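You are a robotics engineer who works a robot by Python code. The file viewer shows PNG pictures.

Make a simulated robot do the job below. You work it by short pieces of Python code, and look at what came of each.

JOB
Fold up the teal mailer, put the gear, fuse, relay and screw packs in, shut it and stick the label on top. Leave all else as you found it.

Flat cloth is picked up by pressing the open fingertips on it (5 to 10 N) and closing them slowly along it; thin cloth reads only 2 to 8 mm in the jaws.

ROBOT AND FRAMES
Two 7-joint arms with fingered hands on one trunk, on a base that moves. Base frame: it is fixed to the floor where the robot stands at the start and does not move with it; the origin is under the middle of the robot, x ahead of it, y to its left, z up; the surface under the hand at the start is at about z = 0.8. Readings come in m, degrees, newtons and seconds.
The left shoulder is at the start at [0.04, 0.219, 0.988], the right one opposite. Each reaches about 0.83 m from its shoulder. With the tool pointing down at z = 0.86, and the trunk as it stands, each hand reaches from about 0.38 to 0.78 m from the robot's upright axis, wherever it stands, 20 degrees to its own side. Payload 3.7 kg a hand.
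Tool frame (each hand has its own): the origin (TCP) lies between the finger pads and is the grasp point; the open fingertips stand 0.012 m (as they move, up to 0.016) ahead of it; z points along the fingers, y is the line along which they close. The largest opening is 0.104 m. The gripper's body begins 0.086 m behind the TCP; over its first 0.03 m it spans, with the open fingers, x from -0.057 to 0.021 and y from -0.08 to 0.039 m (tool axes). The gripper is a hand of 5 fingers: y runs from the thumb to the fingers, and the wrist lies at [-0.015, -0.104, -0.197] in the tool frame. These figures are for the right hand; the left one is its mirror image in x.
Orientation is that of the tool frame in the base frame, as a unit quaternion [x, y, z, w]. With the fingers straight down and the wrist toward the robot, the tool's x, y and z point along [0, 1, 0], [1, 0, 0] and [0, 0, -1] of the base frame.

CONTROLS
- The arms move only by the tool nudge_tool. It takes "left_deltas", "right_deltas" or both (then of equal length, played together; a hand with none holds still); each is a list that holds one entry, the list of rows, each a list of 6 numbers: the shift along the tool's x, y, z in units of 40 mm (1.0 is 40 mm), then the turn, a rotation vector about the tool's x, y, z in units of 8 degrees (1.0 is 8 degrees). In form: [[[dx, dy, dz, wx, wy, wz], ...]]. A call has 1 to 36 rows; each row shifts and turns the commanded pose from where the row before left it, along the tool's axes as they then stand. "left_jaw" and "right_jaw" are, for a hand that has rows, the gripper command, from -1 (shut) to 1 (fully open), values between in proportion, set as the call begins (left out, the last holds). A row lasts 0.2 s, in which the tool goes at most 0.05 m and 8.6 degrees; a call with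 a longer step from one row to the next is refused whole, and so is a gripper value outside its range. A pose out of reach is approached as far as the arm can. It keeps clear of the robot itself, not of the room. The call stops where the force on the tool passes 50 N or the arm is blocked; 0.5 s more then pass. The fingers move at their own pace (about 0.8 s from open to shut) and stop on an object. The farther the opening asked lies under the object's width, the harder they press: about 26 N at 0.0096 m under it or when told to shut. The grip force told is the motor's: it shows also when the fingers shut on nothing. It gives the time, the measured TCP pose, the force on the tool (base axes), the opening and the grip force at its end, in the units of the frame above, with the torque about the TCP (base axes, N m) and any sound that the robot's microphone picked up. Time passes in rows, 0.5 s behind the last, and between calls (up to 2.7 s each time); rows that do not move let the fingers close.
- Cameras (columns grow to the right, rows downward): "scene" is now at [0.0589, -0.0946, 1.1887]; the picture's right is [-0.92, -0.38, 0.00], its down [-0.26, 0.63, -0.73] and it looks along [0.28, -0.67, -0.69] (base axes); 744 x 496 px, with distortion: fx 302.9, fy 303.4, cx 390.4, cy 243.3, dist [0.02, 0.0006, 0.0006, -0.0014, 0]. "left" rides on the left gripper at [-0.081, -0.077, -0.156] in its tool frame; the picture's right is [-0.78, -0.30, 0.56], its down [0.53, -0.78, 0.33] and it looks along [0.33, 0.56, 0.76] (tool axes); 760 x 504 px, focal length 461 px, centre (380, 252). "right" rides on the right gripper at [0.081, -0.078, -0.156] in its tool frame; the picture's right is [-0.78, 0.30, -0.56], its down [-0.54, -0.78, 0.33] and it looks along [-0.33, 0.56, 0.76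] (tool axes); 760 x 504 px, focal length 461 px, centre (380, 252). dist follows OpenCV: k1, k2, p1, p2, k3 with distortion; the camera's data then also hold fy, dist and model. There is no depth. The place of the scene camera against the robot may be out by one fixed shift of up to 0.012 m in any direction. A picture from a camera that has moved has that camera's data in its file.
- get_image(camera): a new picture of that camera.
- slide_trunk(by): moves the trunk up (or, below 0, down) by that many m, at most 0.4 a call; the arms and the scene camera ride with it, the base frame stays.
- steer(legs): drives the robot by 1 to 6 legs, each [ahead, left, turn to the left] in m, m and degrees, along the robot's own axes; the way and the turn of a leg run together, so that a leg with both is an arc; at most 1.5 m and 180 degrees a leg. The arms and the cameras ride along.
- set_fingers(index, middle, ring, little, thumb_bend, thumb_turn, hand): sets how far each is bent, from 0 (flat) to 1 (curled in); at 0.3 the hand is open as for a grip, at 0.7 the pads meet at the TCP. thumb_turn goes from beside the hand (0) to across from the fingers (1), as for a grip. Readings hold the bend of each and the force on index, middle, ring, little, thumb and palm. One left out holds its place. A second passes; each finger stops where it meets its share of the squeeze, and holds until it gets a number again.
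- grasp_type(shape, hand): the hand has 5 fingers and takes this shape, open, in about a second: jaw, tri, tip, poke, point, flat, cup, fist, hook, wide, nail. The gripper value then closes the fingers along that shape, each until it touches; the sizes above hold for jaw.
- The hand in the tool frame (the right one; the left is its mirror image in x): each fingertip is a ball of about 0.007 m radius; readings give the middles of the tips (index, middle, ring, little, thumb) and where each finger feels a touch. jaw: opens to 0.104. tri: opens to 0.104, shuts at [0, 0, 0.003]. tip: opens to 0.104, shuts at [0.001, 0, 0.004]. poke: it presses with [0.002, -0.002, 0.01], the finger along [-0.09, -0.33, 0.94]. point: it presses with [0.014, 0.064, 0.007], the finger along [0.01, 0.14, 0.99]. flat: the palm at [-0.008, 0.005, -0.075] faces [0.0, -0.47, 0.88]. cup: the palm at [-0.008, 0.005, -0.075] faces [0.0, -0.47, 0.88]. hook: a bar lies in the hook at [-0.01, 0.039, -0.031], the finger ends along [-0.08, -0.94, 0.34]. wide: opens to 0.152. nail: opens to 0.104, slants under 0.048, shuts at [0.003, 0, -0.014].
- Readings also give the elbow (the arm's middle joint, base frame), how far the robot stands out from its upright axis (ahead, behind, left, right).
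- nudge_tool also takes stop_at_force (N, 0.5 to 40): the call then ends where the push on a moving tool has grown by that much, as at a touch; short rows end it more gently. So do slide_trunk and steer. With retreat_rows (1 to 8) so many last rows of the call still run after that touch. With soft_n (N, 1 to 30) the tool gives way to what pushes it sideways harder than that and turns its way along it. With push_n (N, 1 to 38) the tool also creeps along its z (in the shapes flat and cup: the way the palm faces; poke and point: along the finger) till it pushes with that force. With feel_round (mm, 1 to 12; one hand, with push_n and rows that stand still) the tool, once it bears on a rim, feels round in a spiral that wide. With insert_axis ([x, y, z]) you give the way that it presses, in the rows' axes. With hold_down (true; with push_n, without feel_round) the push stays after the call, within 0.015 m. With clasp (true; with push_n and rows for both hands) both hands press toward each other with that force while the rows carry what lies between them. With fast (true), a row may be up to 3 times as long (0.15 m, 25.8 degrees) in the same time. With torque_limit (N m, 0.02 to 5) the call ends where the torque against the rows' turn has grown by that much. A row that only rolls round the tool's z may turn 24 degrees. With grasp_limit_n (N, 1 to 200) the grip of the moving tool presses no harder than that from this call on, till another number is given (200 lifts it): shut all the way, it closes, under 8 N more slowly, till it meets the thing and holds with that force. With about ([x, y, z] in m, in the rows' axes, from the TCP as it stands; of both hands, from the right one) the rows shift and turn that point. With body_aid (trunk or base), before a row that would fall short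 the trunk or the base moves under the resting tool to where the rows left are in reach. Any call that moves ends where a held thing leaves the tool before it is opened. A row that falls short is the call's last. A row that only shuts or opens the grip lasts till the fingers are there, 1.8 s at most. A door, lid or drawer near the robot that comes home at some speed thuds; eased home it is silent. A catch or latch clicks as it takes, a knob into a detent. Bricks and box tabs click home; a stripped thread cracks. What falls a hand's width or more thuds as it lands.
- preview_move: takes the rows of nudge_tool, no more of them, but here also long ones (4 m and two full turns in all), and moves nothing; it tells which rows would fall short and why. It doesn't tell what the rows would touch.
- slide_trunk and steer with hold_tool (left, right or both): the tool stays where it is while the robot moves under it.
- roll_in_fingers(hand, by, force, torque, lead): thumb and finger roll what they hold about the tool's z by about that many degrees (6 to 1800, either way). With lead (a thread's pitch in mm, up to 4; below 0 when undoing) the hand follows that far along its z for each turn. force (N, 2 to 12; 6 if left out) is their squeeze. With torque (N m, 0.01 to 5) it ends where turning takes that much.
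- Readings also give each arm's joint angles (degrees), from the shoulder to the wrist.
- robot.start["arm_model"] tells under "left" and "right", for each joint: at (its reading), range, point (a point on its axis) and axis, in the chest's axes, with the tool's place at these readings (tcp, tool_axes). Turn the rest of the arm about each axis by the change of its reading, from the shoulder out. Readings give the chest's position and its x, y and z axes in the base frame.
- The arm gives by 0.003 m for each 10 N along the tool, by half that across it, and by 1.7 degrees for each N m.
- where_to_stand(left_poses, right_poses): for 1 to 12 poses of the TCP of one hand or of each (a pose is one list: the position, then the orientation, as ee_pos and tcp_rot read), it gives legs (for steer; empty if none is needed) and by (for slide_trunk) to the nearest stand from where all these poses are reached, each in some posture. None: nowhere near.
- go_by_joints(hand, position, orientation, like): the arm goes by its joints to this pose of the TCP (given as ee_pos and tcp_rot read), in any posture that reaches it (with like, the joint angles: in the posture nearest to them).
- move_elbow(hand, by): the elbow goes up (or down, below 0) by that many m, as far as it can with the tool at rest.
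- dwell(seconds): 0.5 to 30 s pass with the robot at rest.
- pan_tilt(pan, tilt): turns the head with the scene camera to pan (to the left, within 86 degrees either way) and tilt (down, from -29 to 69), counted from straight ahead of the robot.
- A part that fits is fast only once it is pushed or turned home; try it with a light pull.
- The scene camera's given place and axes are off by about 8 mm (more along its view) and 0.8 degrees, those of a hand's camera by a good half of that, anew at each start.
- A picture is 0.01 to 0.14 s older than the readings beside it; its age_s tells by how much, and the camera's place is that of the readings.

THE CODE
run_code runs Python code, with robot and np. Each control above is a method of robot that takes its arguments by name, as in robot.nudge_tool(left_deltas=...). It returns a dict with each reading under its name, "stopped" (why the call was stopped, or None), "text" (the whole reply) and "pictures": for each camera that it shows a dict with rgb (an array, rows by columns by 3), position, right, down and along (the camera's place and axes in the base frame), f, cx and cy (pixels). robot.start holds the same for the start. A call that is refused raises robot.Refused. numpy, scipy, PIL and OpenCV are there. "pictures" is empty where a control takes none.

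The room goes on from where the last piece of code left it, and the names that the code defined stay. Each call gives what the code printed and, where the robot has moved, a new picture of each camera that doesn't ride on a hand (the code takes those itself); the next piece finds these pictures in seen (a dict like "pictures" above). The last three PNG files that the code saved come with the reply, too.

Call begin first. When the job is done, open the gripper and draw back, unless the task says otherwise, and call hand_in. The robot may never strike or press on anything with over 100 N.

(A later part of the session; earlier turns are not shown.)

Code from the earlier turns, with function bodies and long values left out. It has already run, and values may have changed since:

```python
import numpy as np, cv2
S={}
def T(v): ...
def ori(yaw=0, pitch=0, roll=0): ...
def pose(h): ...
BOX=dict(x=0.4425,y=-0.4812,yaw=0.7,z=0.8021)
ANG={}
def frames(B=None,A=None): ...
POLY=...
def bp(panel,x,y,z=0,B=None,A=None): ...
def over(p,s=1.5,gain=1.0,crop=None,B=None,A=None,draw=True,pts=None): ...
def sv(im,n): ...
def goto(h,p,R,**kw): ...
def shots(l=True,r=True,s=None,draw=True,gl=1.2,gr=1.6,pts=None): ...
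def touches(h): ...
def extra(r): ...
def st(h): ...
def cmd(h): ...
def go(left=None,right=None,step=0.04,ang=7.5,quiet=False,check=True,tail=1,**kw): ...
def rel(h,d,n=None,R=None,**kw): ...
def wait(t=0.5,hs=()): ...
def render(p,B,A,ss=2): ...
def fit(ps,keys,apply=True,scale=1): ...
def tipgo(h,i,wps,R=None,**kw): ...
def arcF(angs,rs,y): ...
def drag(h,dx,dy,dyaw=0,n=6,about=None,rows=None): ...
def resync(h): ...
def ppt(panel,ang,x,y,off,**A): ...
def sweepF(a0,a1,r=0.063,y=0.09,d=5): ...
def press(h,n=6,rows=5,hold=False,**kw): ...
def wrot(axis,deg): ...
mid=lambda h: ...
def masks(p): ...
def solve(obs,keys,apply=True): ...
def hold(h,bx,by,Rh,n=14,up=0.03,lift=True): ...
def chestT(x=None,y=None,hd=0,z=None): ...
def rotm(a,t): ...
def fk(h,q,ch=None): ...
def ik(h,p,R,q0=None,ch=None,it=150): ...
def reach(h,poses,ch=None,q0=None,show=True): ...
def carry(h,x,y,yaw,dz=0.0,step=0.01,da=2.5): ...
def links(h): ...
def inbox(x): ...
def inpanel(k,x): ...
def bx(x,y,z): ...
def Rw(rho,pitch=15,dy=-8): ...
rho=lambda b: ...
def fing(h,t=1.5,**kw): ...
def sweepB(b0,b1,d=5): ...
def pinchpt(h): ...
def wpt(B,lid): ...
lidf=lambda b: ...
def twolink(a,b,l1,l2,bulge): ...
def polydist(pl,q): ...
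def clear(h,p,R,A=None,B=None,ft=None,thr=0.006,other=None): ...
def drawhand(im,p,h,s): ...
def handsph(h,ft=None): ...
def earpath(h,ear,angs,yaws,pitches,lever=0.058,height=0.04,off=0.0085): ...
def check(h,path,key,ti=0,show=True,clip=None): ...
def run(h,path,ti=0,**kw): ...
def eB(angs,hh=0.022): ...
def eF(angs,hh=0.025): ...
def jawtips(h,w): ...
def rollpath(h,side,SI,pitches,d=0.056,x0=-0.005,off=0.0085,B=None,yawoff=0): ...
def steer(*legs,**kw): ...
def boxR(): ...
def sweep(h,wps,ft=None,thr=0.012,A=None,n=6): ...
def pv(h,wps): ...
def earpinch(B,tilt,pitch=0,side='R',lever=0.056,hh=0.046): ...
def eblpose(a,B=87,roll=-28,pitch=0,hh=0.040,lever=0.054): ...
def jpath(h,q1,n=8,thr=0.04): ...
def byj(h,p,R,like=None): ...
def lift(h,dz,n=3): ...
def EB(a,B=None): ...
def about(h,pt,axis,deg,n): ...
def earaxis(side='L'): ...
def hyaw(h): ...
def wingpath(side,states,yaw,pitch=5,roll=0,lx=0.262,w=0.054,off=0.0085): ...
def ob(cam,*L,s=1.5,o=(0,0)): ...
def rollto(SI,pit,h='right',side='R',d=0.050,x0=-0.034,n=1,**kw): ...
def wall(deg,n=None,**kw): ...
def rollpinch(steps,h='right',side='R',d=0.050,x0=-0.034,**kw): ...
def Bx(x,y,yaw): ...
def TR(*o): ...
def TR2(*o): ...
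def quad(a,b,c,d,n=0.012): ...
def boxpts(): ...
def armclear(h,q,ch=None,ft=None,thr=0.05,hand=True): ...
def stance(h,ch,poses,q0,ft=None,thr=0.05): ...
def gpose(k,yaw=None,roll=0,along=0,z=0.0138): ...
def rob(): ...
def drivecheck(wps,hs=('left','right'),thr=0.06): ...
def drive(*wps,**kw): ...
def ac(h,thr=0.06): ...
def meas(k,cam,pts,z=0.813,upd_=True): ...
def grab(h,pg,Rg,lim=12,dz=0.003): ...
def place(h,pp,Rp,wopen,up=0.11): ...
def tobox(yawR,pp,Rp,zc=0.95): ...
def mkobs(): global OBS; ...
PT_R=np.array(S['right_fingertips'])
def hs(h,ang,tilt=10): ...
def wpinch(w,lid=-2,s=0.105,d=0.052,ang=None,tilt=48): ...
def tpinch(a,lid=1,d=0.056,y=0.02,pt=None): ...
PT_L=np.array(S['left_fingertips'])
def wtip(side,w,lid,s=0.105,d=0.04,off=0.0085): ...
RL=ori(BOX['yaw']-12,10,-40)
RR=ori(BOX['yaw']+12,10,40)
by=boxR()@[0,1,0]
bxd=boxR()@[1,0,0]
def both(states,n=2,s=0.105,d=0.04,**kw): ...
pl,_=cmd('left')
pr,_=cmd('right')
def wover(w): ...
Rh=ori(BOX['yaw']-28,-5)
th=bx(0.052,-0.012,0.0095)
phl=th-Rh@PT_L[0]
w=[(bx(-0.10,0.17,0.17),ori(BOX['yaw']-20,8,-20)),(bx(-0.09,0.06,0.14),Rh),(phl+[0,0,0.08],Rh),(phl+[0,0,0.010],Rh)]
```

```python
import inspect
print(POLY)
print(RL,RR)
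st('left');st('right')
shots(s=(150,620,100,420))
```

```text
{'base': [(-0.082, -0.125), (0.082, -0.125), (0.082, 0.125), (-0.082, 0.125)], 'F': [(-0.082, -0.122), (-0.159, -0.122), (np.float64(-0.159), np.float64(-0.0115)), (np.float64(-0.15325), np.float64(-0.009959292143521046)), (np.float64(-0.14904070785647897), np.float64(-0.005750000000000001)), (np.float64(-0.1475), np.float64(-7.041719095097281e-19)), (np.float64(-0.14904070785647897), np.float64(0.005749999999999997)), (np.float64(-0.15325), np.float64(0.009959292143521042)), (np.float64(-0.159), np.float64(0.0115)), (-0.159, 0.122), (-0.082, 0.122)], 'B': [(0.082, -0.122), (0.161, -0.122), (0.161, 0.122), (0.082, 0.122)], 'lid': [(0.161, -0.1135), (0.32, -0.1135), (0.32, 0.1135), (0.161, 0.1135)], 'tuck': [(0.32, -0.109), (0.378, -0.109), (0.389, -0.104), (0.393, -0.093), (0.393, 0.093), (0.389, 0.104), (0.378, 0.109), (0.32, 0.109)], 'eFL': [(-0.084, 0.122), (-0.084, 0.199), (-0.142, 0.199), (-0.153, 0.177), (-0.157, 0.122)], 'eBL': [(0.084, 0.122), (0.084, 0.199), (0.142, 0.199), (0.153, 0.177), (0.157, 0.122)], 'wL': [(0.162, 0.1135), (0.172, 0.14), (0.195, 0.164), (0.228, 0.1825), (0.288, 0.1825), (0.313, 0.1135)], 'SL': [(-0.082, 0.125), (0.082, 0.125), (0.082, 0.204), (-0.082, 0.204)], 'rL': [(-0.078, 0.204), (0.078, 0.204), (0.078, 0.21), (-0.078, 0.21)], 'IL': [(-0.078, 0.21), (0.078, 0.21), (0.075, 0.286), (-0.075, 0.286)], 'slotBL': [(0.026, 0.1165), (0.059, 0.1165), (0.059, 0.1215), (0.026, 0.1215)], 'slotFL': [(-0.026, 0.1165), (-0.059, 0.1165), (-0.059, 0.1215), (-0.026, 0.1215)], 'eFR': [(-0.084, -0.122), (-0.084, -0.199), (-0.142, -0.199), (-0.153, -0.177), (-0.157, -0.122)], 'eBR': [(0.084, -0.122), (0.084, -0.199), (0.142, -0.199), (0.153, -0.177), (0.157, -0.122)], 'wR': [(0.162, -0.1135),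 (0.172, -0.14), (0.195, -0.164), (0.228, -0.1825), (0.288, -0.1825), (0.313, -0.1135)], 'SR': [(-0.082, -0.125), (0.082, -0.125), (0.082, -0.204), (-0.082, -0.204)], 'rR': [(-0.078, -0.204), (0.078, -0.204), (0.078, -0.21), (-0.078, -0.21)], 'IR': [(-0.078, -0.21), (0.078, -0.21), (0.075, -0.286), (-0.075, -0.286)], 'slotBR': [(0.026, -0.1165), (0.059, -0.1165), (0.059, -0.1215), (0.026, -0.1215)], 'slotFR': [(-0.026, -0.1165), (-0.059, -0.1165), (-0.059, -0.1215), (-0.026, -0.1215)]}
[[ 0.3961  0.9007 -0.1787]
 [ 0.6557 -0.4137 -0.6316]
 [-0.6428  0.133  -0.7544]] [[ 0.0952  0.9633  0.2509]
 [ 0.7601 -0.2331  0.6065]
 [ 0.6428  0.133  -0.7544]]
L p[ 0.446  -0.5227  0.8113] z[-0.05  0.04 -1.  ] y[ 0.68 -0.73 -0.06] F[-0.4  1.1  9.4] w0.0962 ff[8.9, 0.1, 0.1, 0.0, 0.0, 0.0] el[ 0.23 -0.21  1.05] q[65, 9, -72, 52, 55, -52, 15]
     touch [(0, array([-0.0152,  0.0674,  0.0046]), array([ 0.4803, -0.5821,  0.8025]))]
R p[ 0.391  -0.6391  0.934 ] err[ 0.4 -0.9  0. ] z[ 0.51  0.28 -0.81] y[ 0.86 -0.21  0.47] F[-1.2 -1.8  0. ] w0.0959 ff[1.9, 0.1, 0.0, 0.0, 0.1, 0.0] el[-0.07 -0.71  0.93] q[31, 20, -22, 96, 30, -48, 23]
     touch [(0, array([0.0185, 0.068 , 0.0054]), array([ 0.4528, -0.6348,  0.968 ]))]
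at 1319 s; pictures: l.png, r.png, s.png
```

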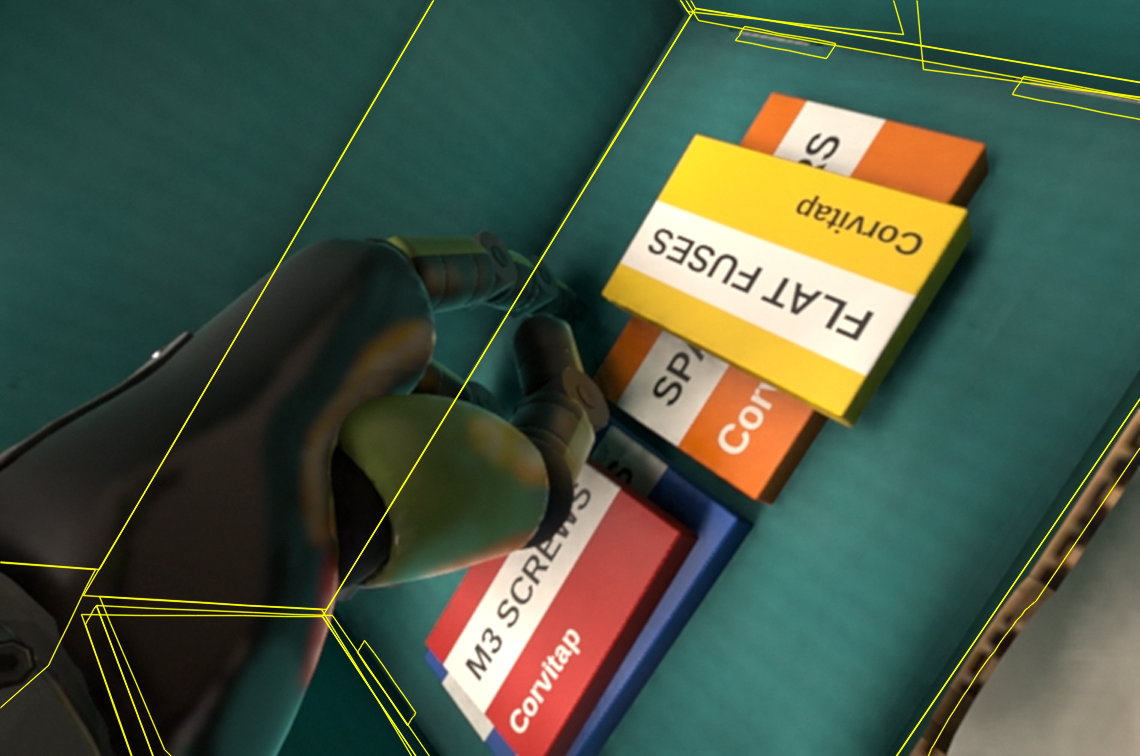

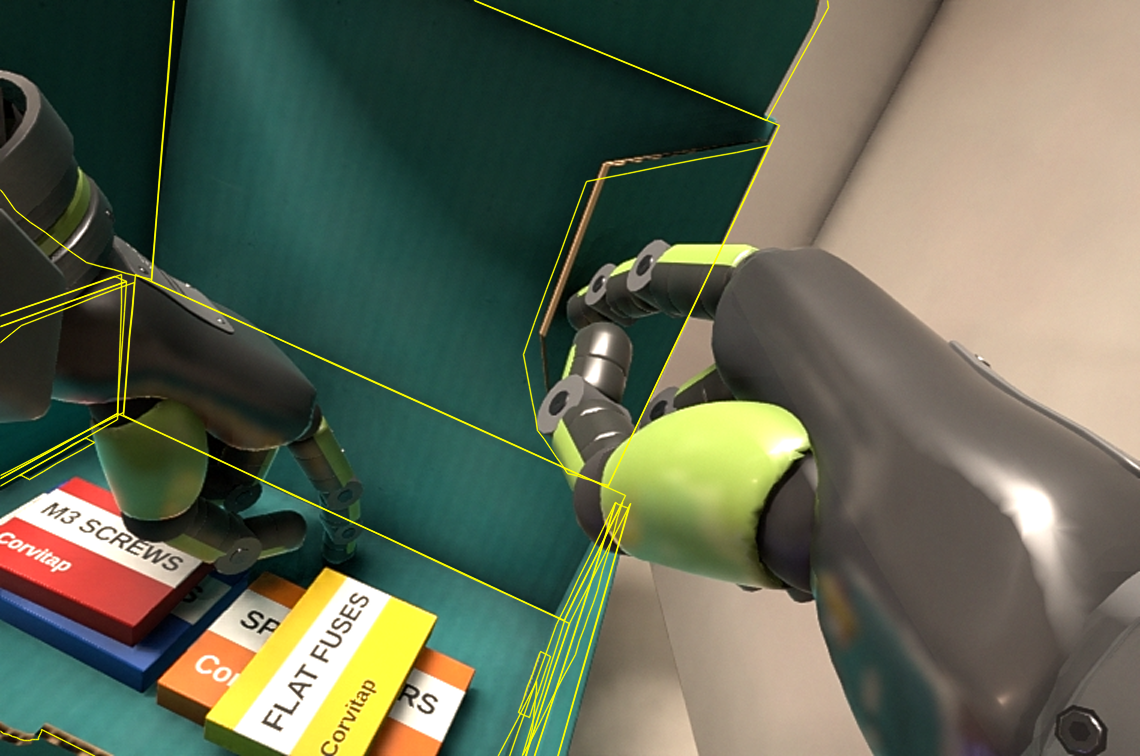

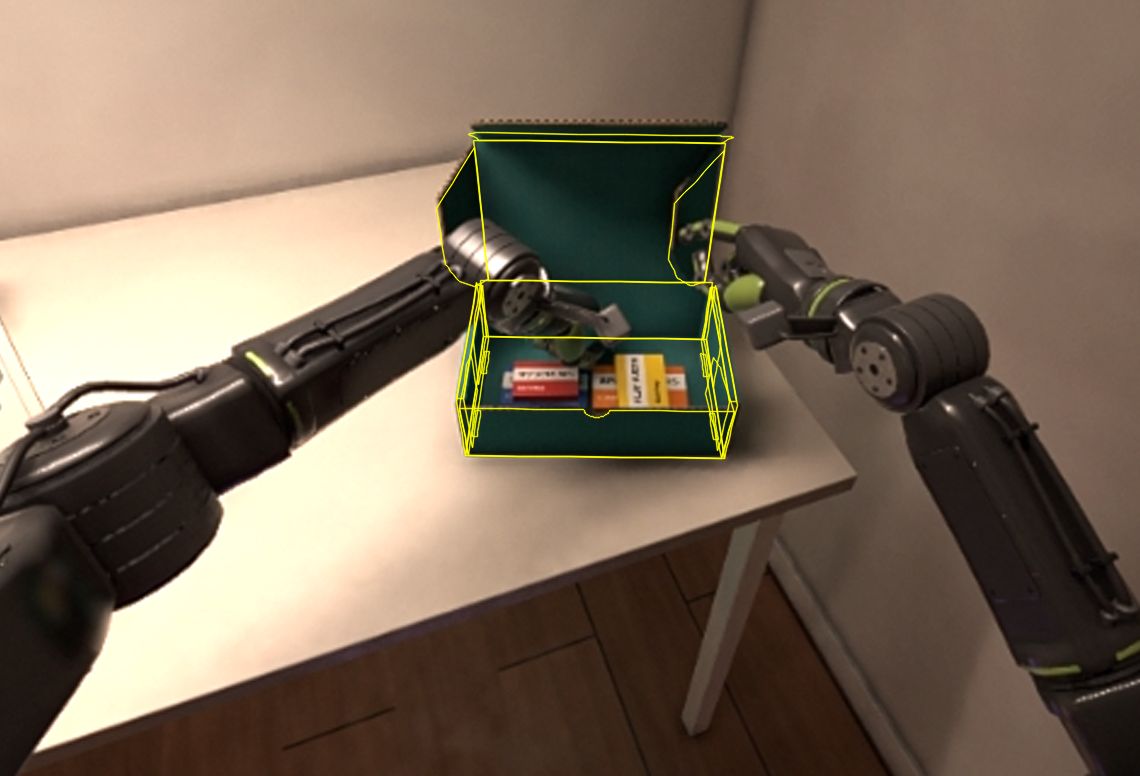

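```python
def wstep(w,n=2):
    p,R=wover(w);r=go(right=[(p,R,n)],quiet=True)
    print(w,'F',np.round(boxR().T@T(S['right_wrist_force']),1),S['right_finger forces'],'L',S['left_finger forces'][0],r['stopped'])
for w in (137,140): wstep(w)
wait(10)
print(S['right_finger forces'])
shots(l=False,s=None)
```

```text
137 F [-0.1 -1.6  0.5] [1.7, 0.1, 0.0, 0.1, 0.0, 0.1] L 9.8 None
140 F [-1.5 -2.1  0.3] [1.9, 0.1, 0.1, 0.0, 0.0, 0.0] L 10.4 None
[1.2, 0.1, 0.1, 0.0, 0.0, 0.0]
at 1331 s; pictures: scene, r.png
```

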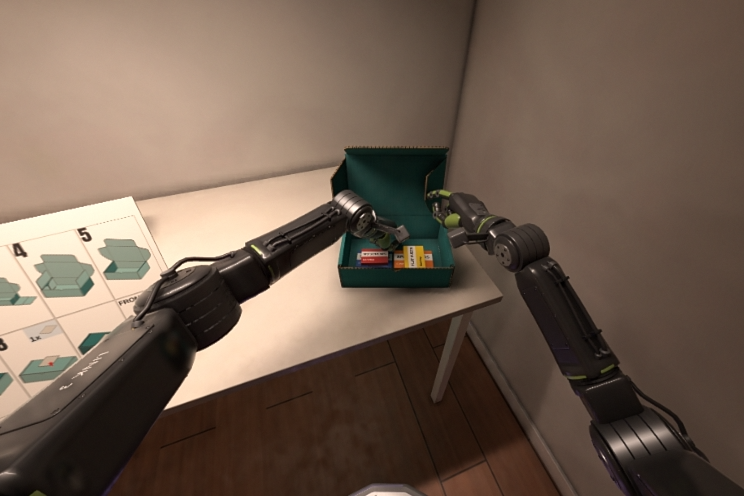

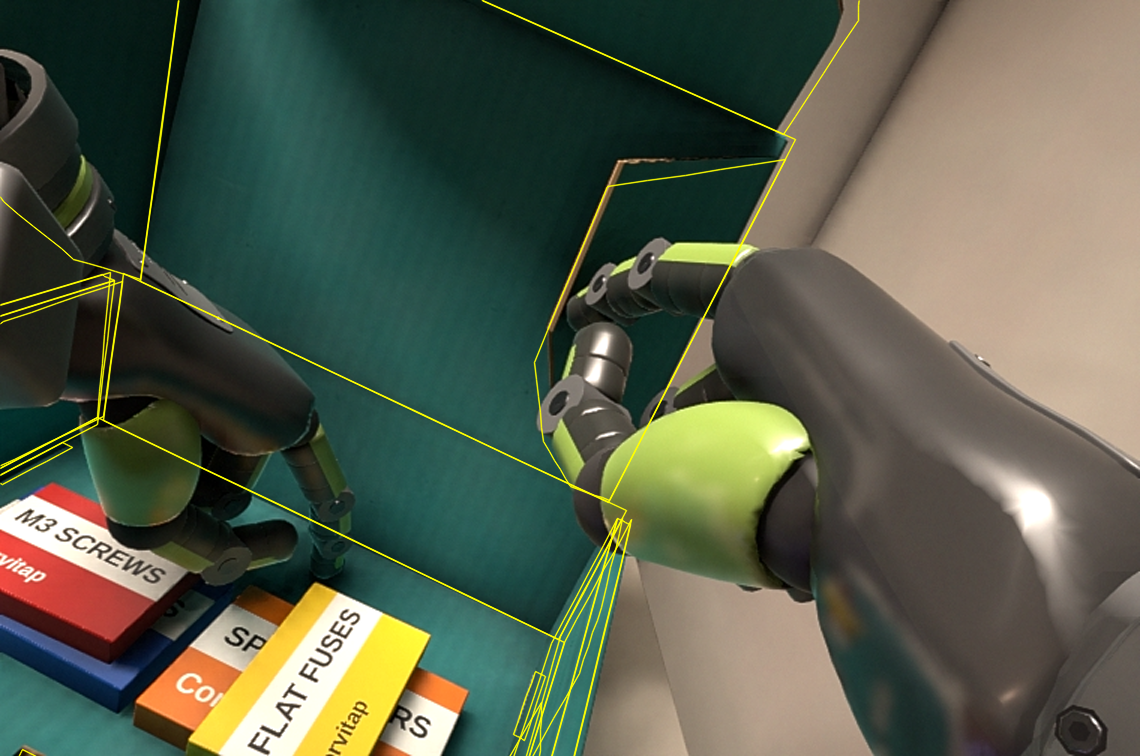

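```python
for w in (130,120,112,104,96,88,80): wstep(w)
ANG['wR']=95
shots(l=False,s=(300,520,120,320))
```

```text
130 F [-1.3  0.2  0.7] [0.9, 0.0, 0.1, 0.1, 0.0, 0.1] L 9.2 None
120 F [-0.7 -0.6 -0.4] [0.5, 0.0, 0.0, 0.0, 0.0, 0.1] L 10.0 None
112 F [-0.2 -0.5 -0.2] [0.2, 0.0, 0.1, 0.0, 0.0, 0.0] L 9.9 None
104 F [-0.2 -0.5 -0.8] [0.0, 0.1, 0.1, 0.0, 0.0, 0.1] L 10.2 None
96 F [-0.4 -0.2 -0.3] [0.0, 0.1, 0.0, 0.0, 0.0, 0.1] L 10.2 None
88 F [-0.3  0.4  0. ] [0.1, 0.0, 0.1, 0.0, 0.0, 0.1] L 10.1 None
80 F [ 0.4  0.8 -0.4] [0.1, 0.1, 0.0, 0.1, 0.1, 0.0] L 9.9 None
at 1338 s; pictures: scene, r.png, s.png
```

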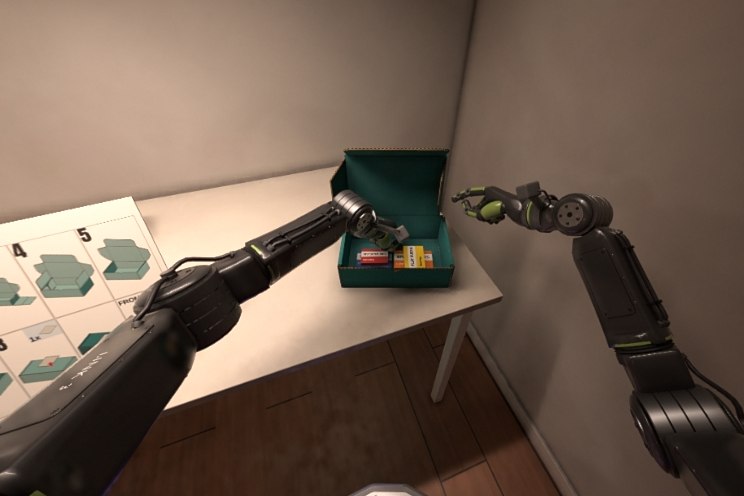

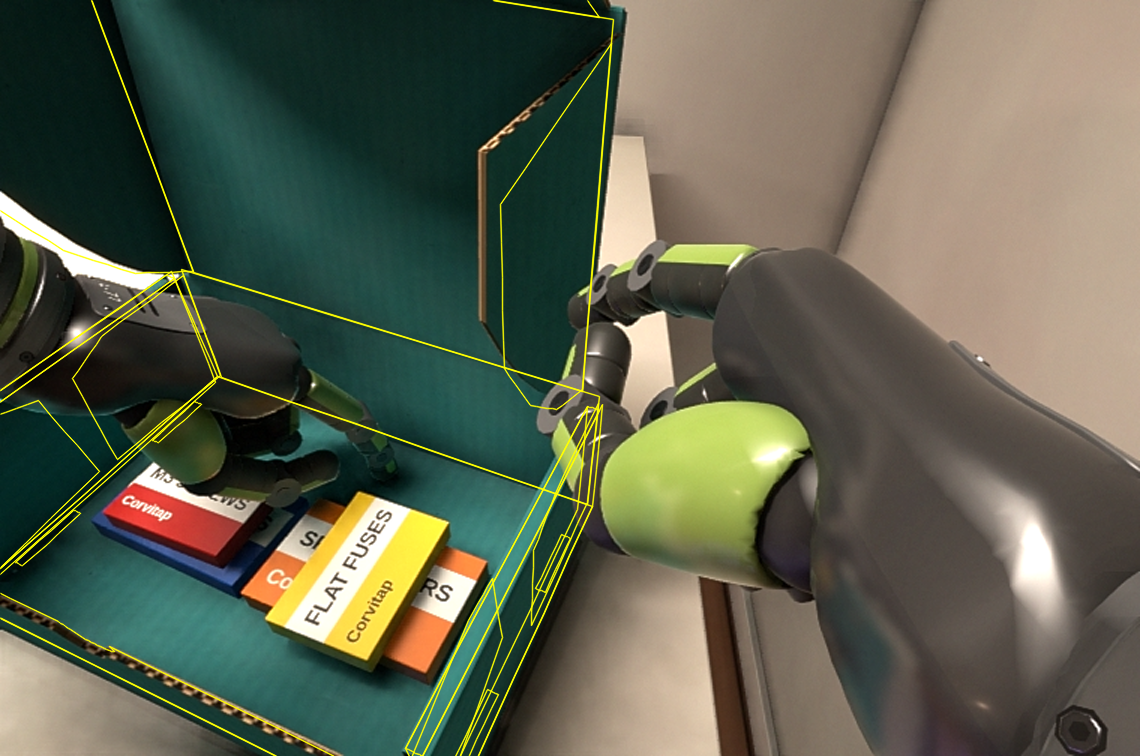

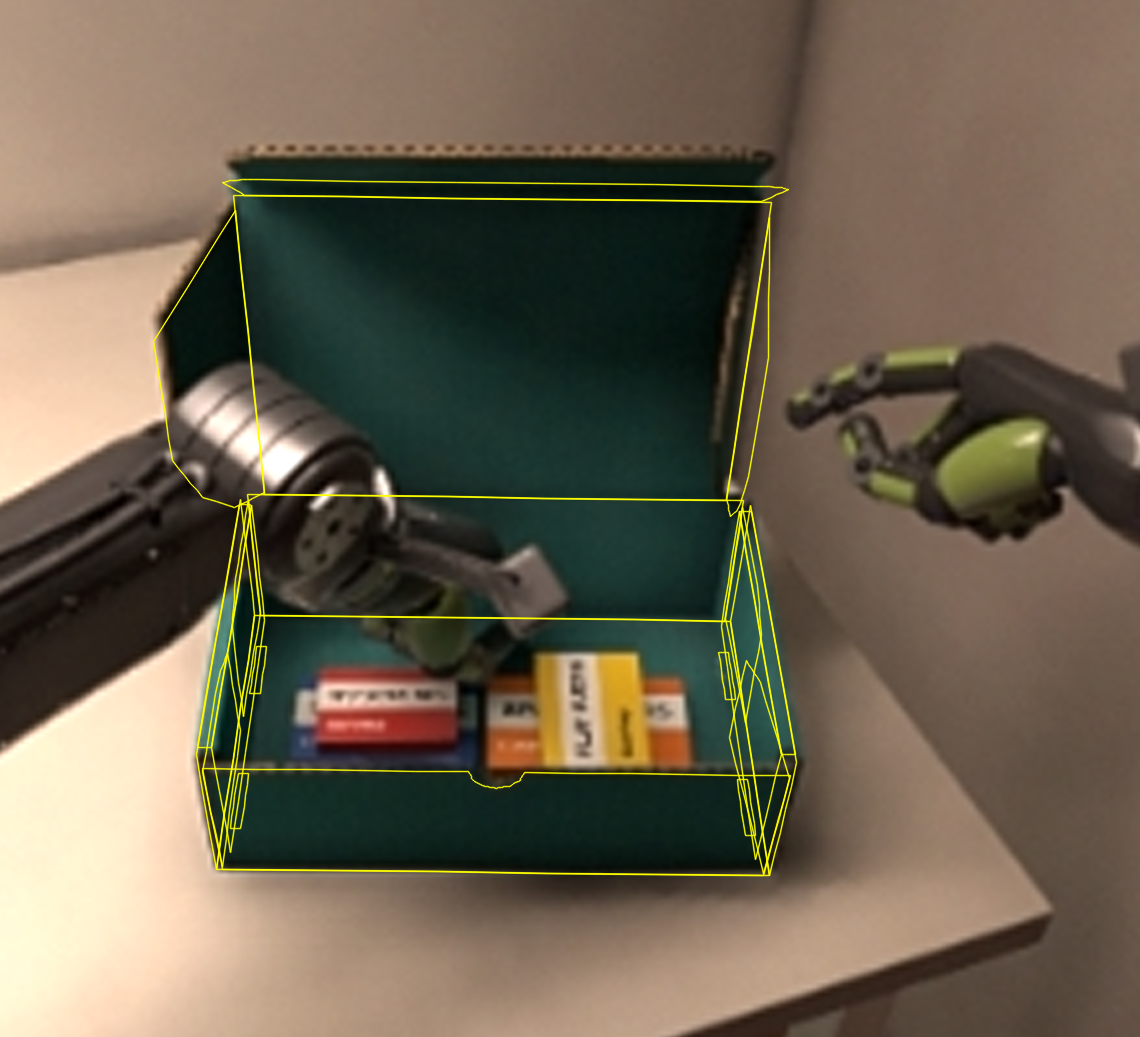

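```python
B0=dict(BOX);A0=dict(ANG)
solve(ob('r',(483,151,'wR',0.288,-0.1825),(484,320,'wR',0.228,-0.1825),(612,38,'wR',0.313,-0.1135)),['wR','lid'])
wait(5)
shots(l=False,s=None)
```

```text
{'wR': 106.1, 'lid': -4.8} res [-0.2  0.3 -2.1  4.2  9.  -3.2]
at 1343 s; pictures: scene, r.png
```

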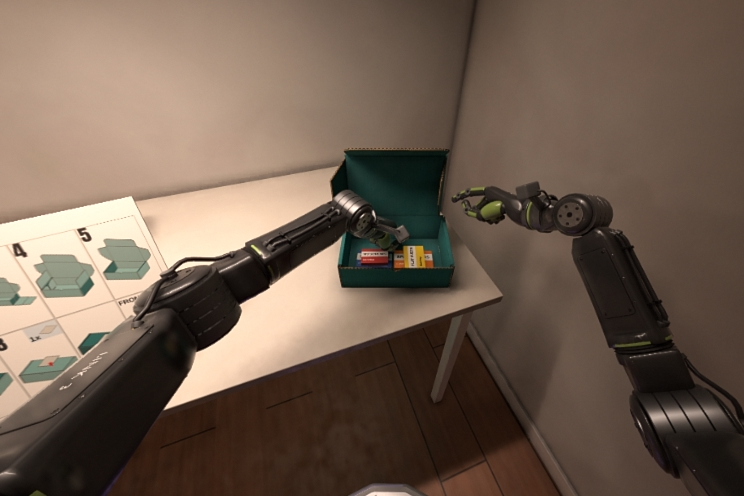

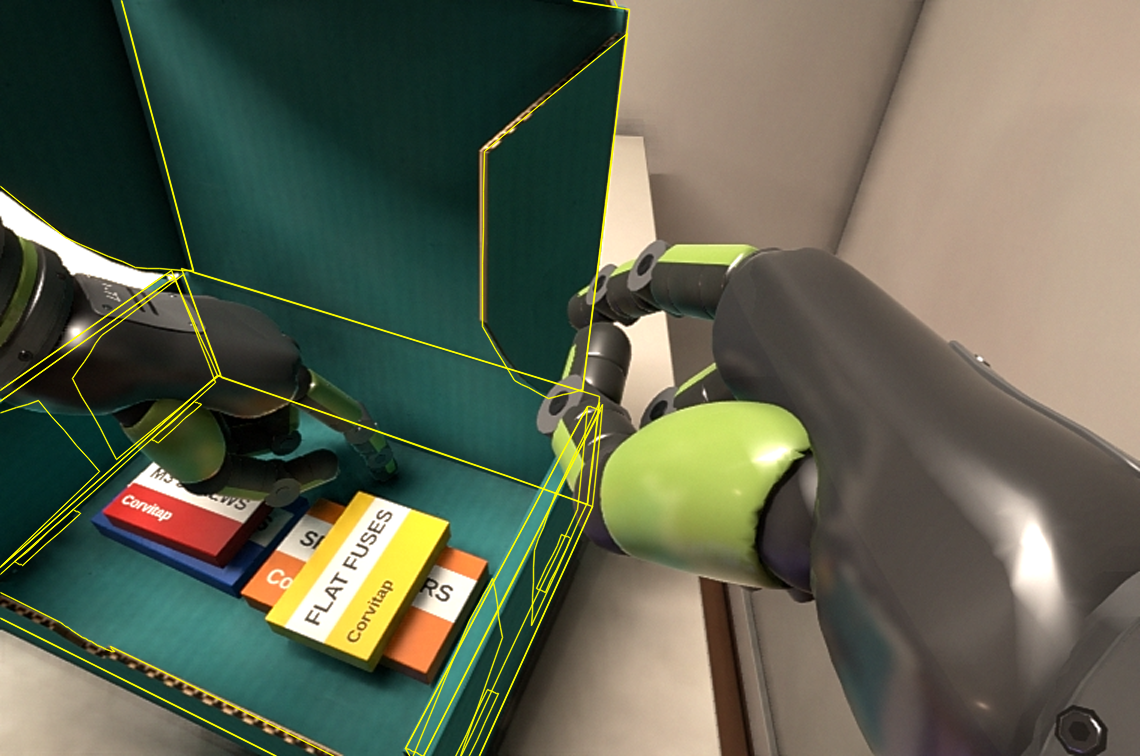

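```python
Ru=ori(BOX['yaw']+2,40,12)
def win(w,d=0.056,s=0.10): return ppt('wR',w,0.161+s,-(0.1135+d),0.0095)
print(inbox(win(110)),inbox(win(70)))
t=PT_R[0]
go(right=[(bx(-0.015,-0.135,0.19)-cmd('right')[1]@t,cmd('right')[1]),(bx(-0.005,-0.08,0.19)-Ru@t,Ru)])
print(S['left_finger forces'])
shots(l=False,s=(300,520,120,320),pts=[win(110)])
```

```text
[ 0.0509 -0.0854  0.1847] [ 0.0444 -0.1237  0.1856]
R p[ 0.3538 -0.6106  0.951 ] err[0.4 1.6 0.9] z[ 0.66 -0.03 -0.75] y[ 0.69 -0.36  0.63] F[ 0.3  0.5 -0.5] w0.0959 ff[0.0, 0.0, 0.0, 0.0, 0.0, 0.1] el[-0.1  -0.65  0.89] q[20, 12, -27, 112, -16, -54, 45]
[10.1, 0.0, 0.1, 0.0, 0.0, 0.1]
at 1345 s; pictures: scene, r.png, s.png
```

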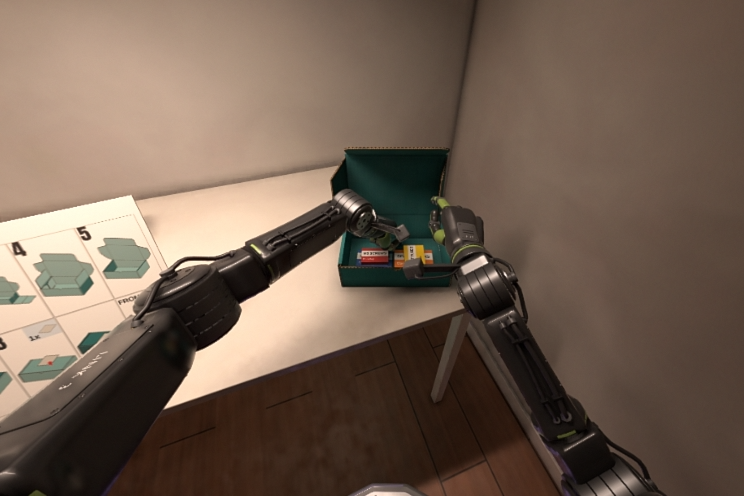

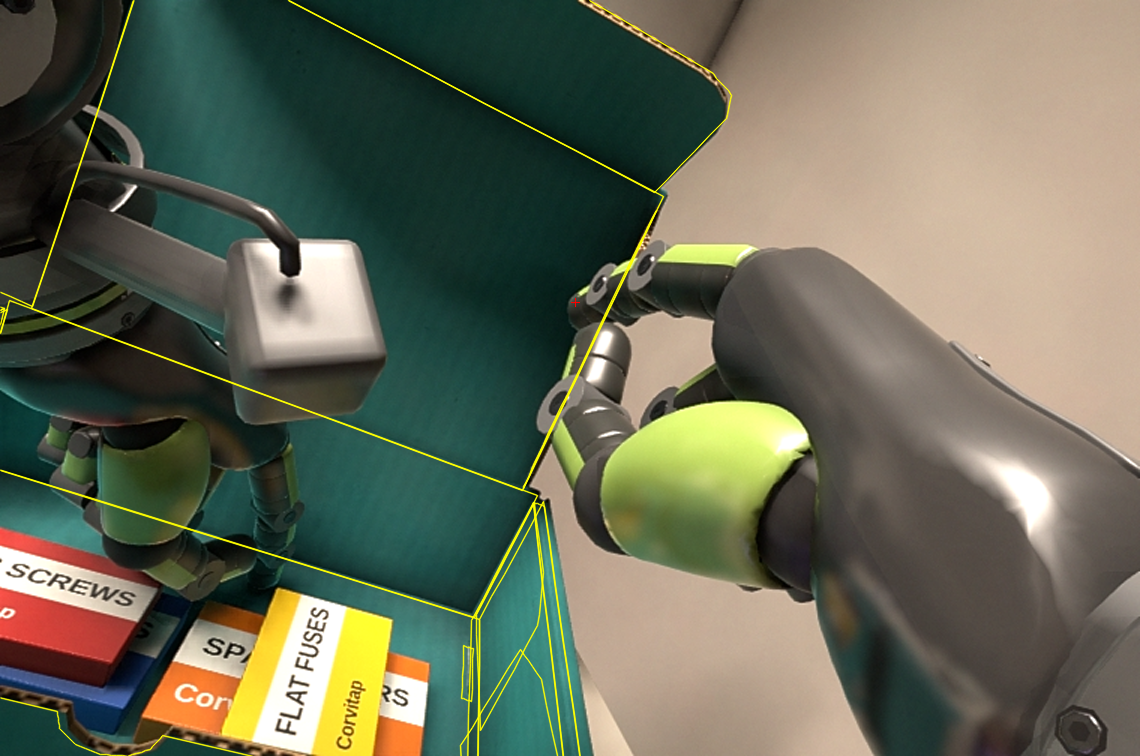

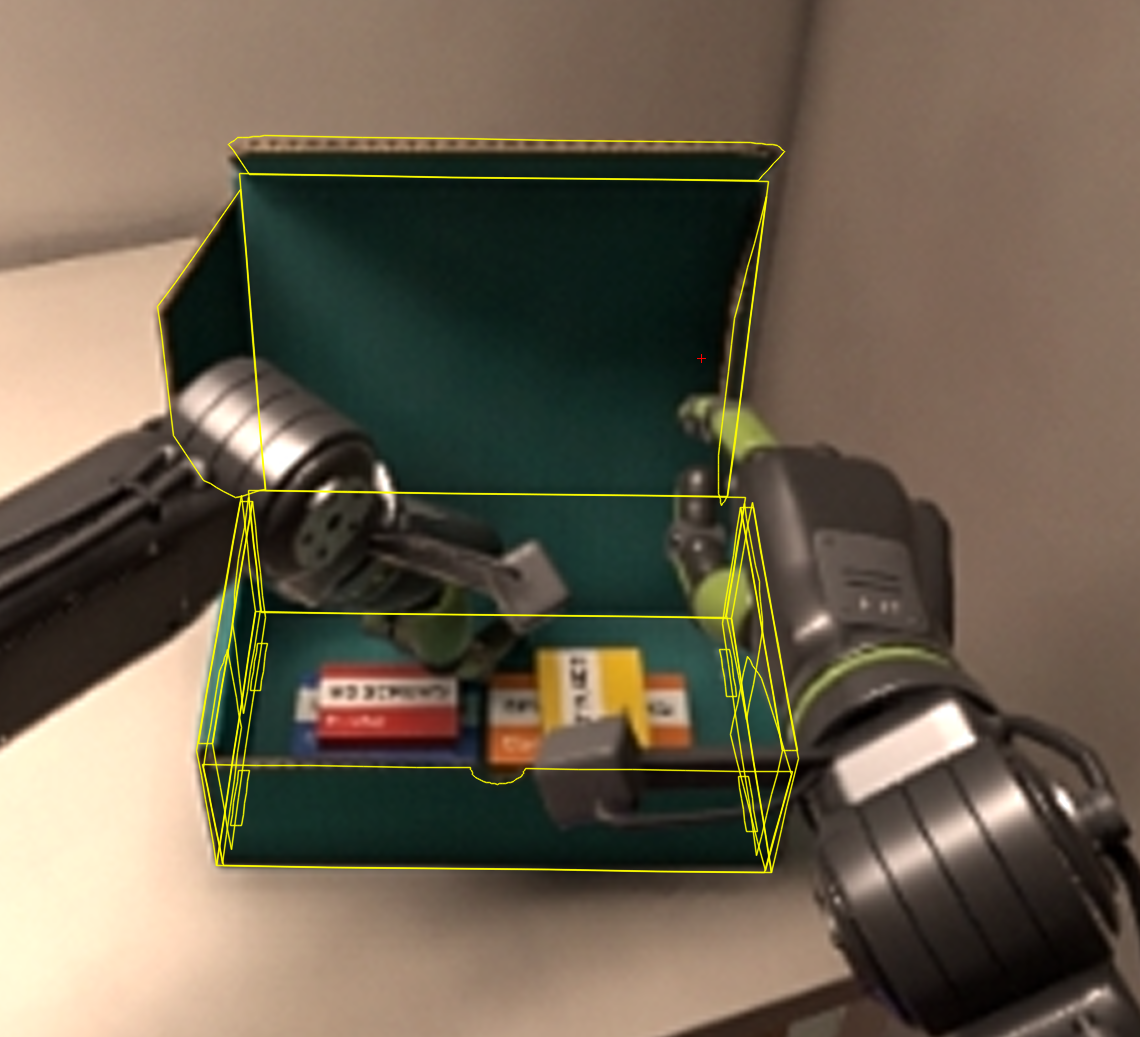

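```python
def ustep(w,n=2):
    r=go(right=[(win(w)-Ru@t,Ru,n)],quiet=True)
    p,R=pose('right');tt=[np.round(inbox(p+R@np.array(x)),4) for x in (S.get('right_touch') or []) if isinstance(x,(list,tuple,np.ndarray)) and len(x)==3]
    print(w,'F',np.round(boxR().T@T(S['right_wrist_force']),1),S['right_finger forces'],'L',S['left_finger forces'][0],tt,r['stopped'])
ustep(116,4)
for w in (104,92,82,74): ustep(w)
wait(3);print(S['right_finger forces'])
shots(l=False,s=(300,520,120,320))
```

```text
116 F [ 0.  -0.4 -0.3] [0.0, 0.0, 0.0, 0.0, 0.0, 0.0] L 9.6 [] None
104 F [-0.1  0.1  0.4] [0.1, 0.0, 0.1, 0.0, 0.0, 0.0] L 10.0 [] None
92 F [0.4 0.5 0. ] [0.2, 0.1, 0.0, 0.0, 0.0, 0.0] L 9.2 [] None
82 F [-0.3  0.7  0.3] [0.5, 0.0, 0.0, 0.0, 0.1, 0.0] L 9.7 [array([ 0.0315, -0.1198,  0.1965])] None
74 F [-0.3  0.   0.1] [0.6, 0.0, 0.0, 0.0, 0.1, 0.1] L 9.9 [array([ 0.0338, -0.1298,  0.1965])] None
[0.3, 0.1, 0.0, 0.0, 0.0, 0.1]
at 1353 s; pictures: scene, r.png, s.png
```

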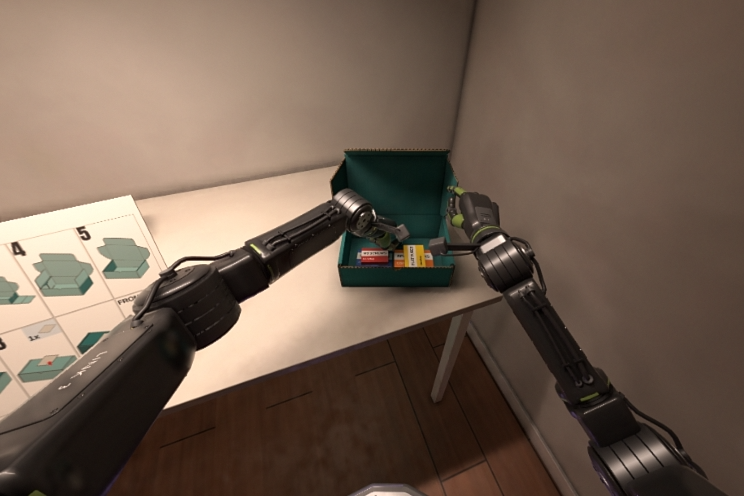

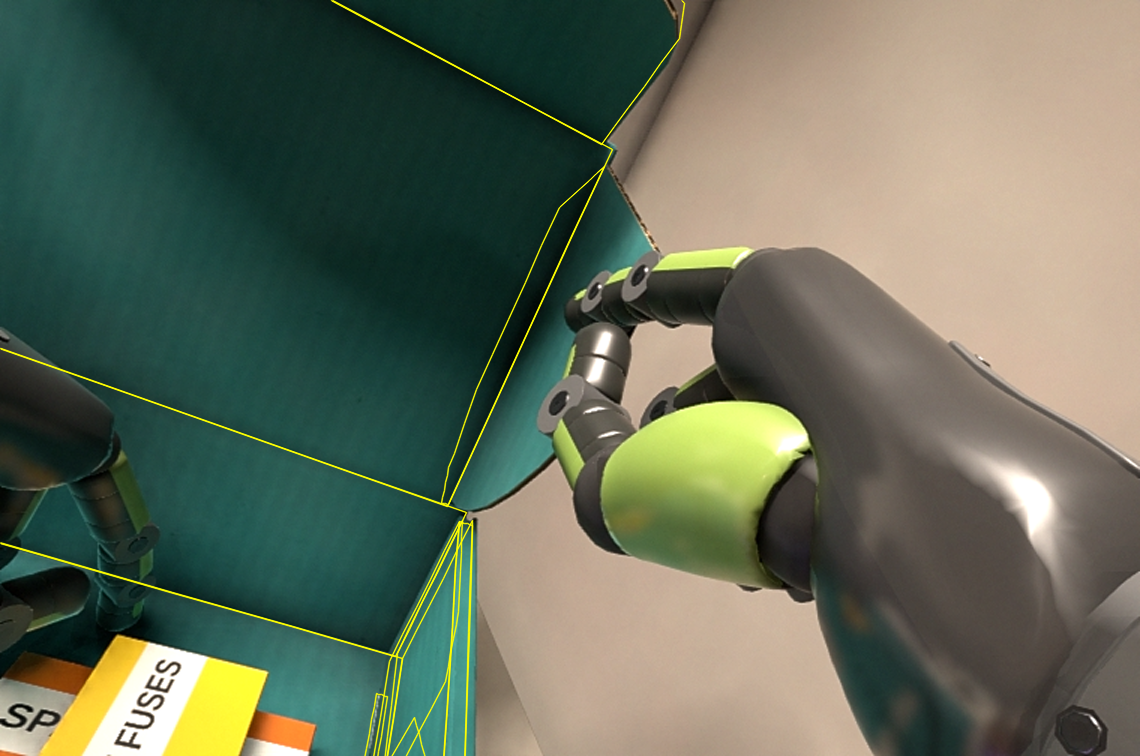

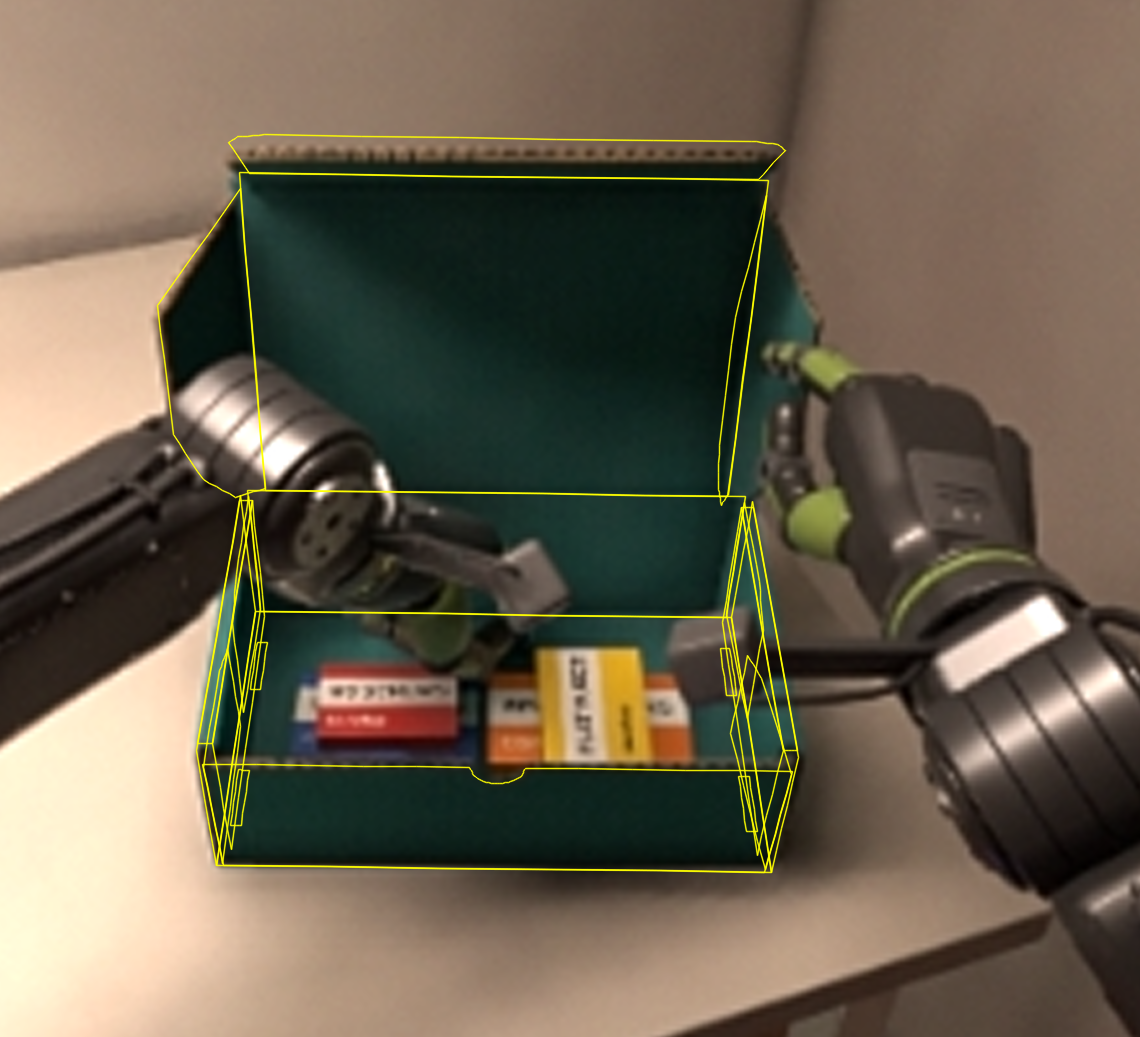

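```python
go(right=[(win(90)-Ru@t,Ru,2),(win(112)-Ru@t,Ru,2),(bx(-0.01,-0.085,0.19)-Ru@t,Ru),(bx(-0.02,-0.135,0.19)-wover(80)[1]@t,wover(80)[1]),wover(70)])
ANG['wR']=92
shots(l=False,s=(300,520,120,320))
```

```text
R p[ 0.3621 -0.6894  0.9514] err[0.8 0.1 0.4] z[ 0.26  0.61 -0.75] y[ 0.96 -0.23  0.14] F[ 0.4 -0.  -0.7] w0.0958 ff[0.0, 0.0, 0.0, 0.0, 0.0, 0.0] el[-0.06 -0.76  0.98] q[41, 30, -21, 83, 67, -60, 19]
at 1356 s; pictures: scene, r.png, s.png
```

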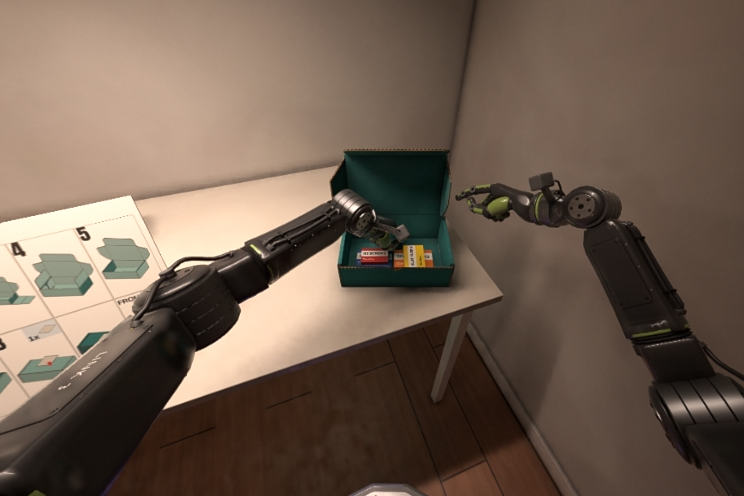

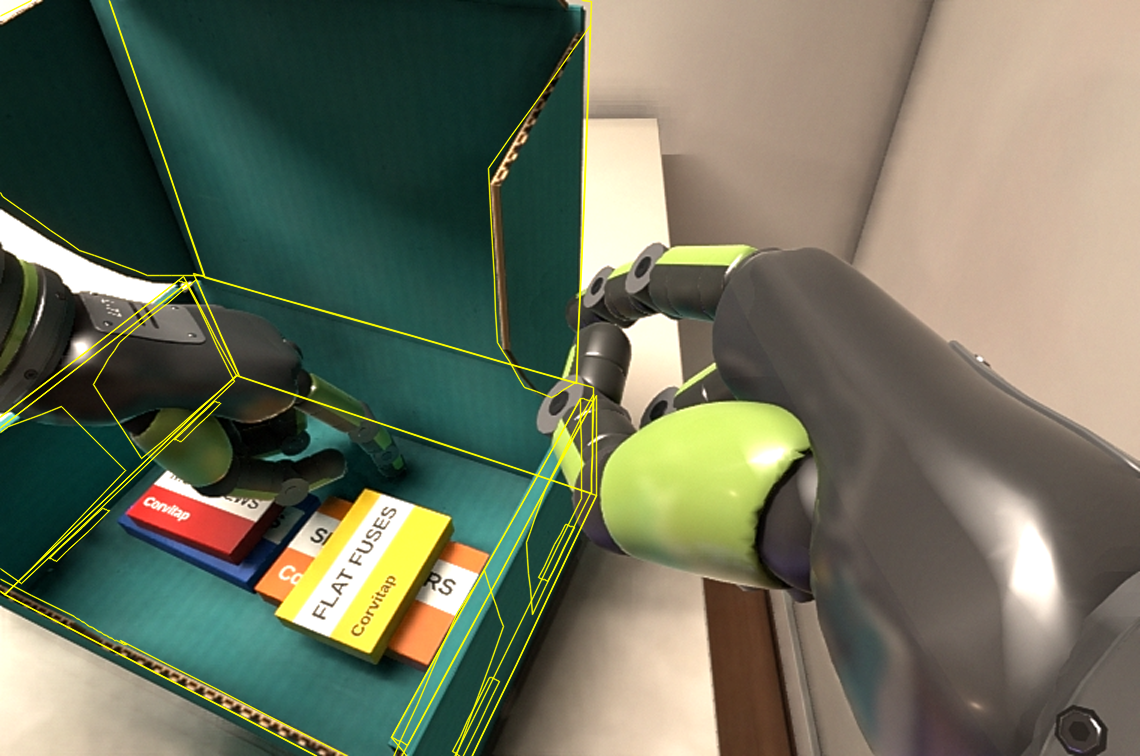

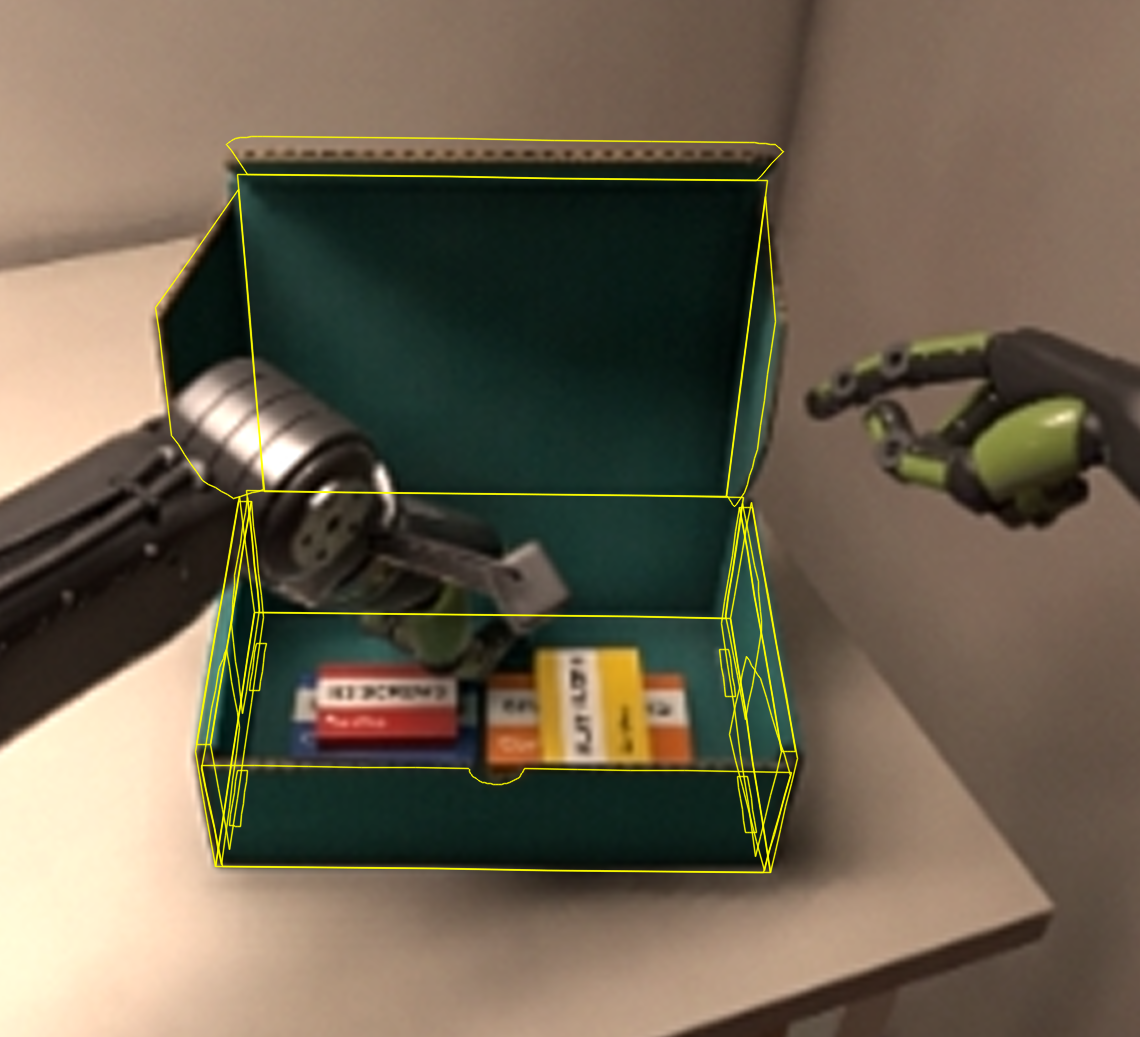

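```python
solve(ob('r',(496,183,'wR',0.288,-0.1825),(505,348,'wR',0.228,-0.1825),(581,35,'wR',0.313,-0.1135)),['wR','lid'])
def wov(w,side='R',lid=None):
    lid=ANG['lid'] if lid is None else lid
    f=np.clip((w-70)/70,0,1);sg=1 if side=='R' else -1
    R=ori(BOX['yaw']+sg*(12+5*f),10+22*f,sg*(40-22*f))
    return wtip(side,w,lid,s=0.085,d=0.056)-R@(PT_R if side=='R' else PT_L)[0],R
go(right=[wov(90)+(2,),wov(106)+(2,)],quiet=True);print(S['right_finger forces'])
go(right=[wov(90)+(2,),wov(70)+(2,)],quiet=True)
ANG['wR']=93
shots(l=False,s=None)
```

```text
{'wR': 88.6, 'lid': -3.1} res [-0.7 -0.2 -0.   3.4  2.8 -4.9]
[0.6, 0.0, 0.0, 0.0, 0.0, 0.1]
at 1359 s; pictures: scene, r.png
```

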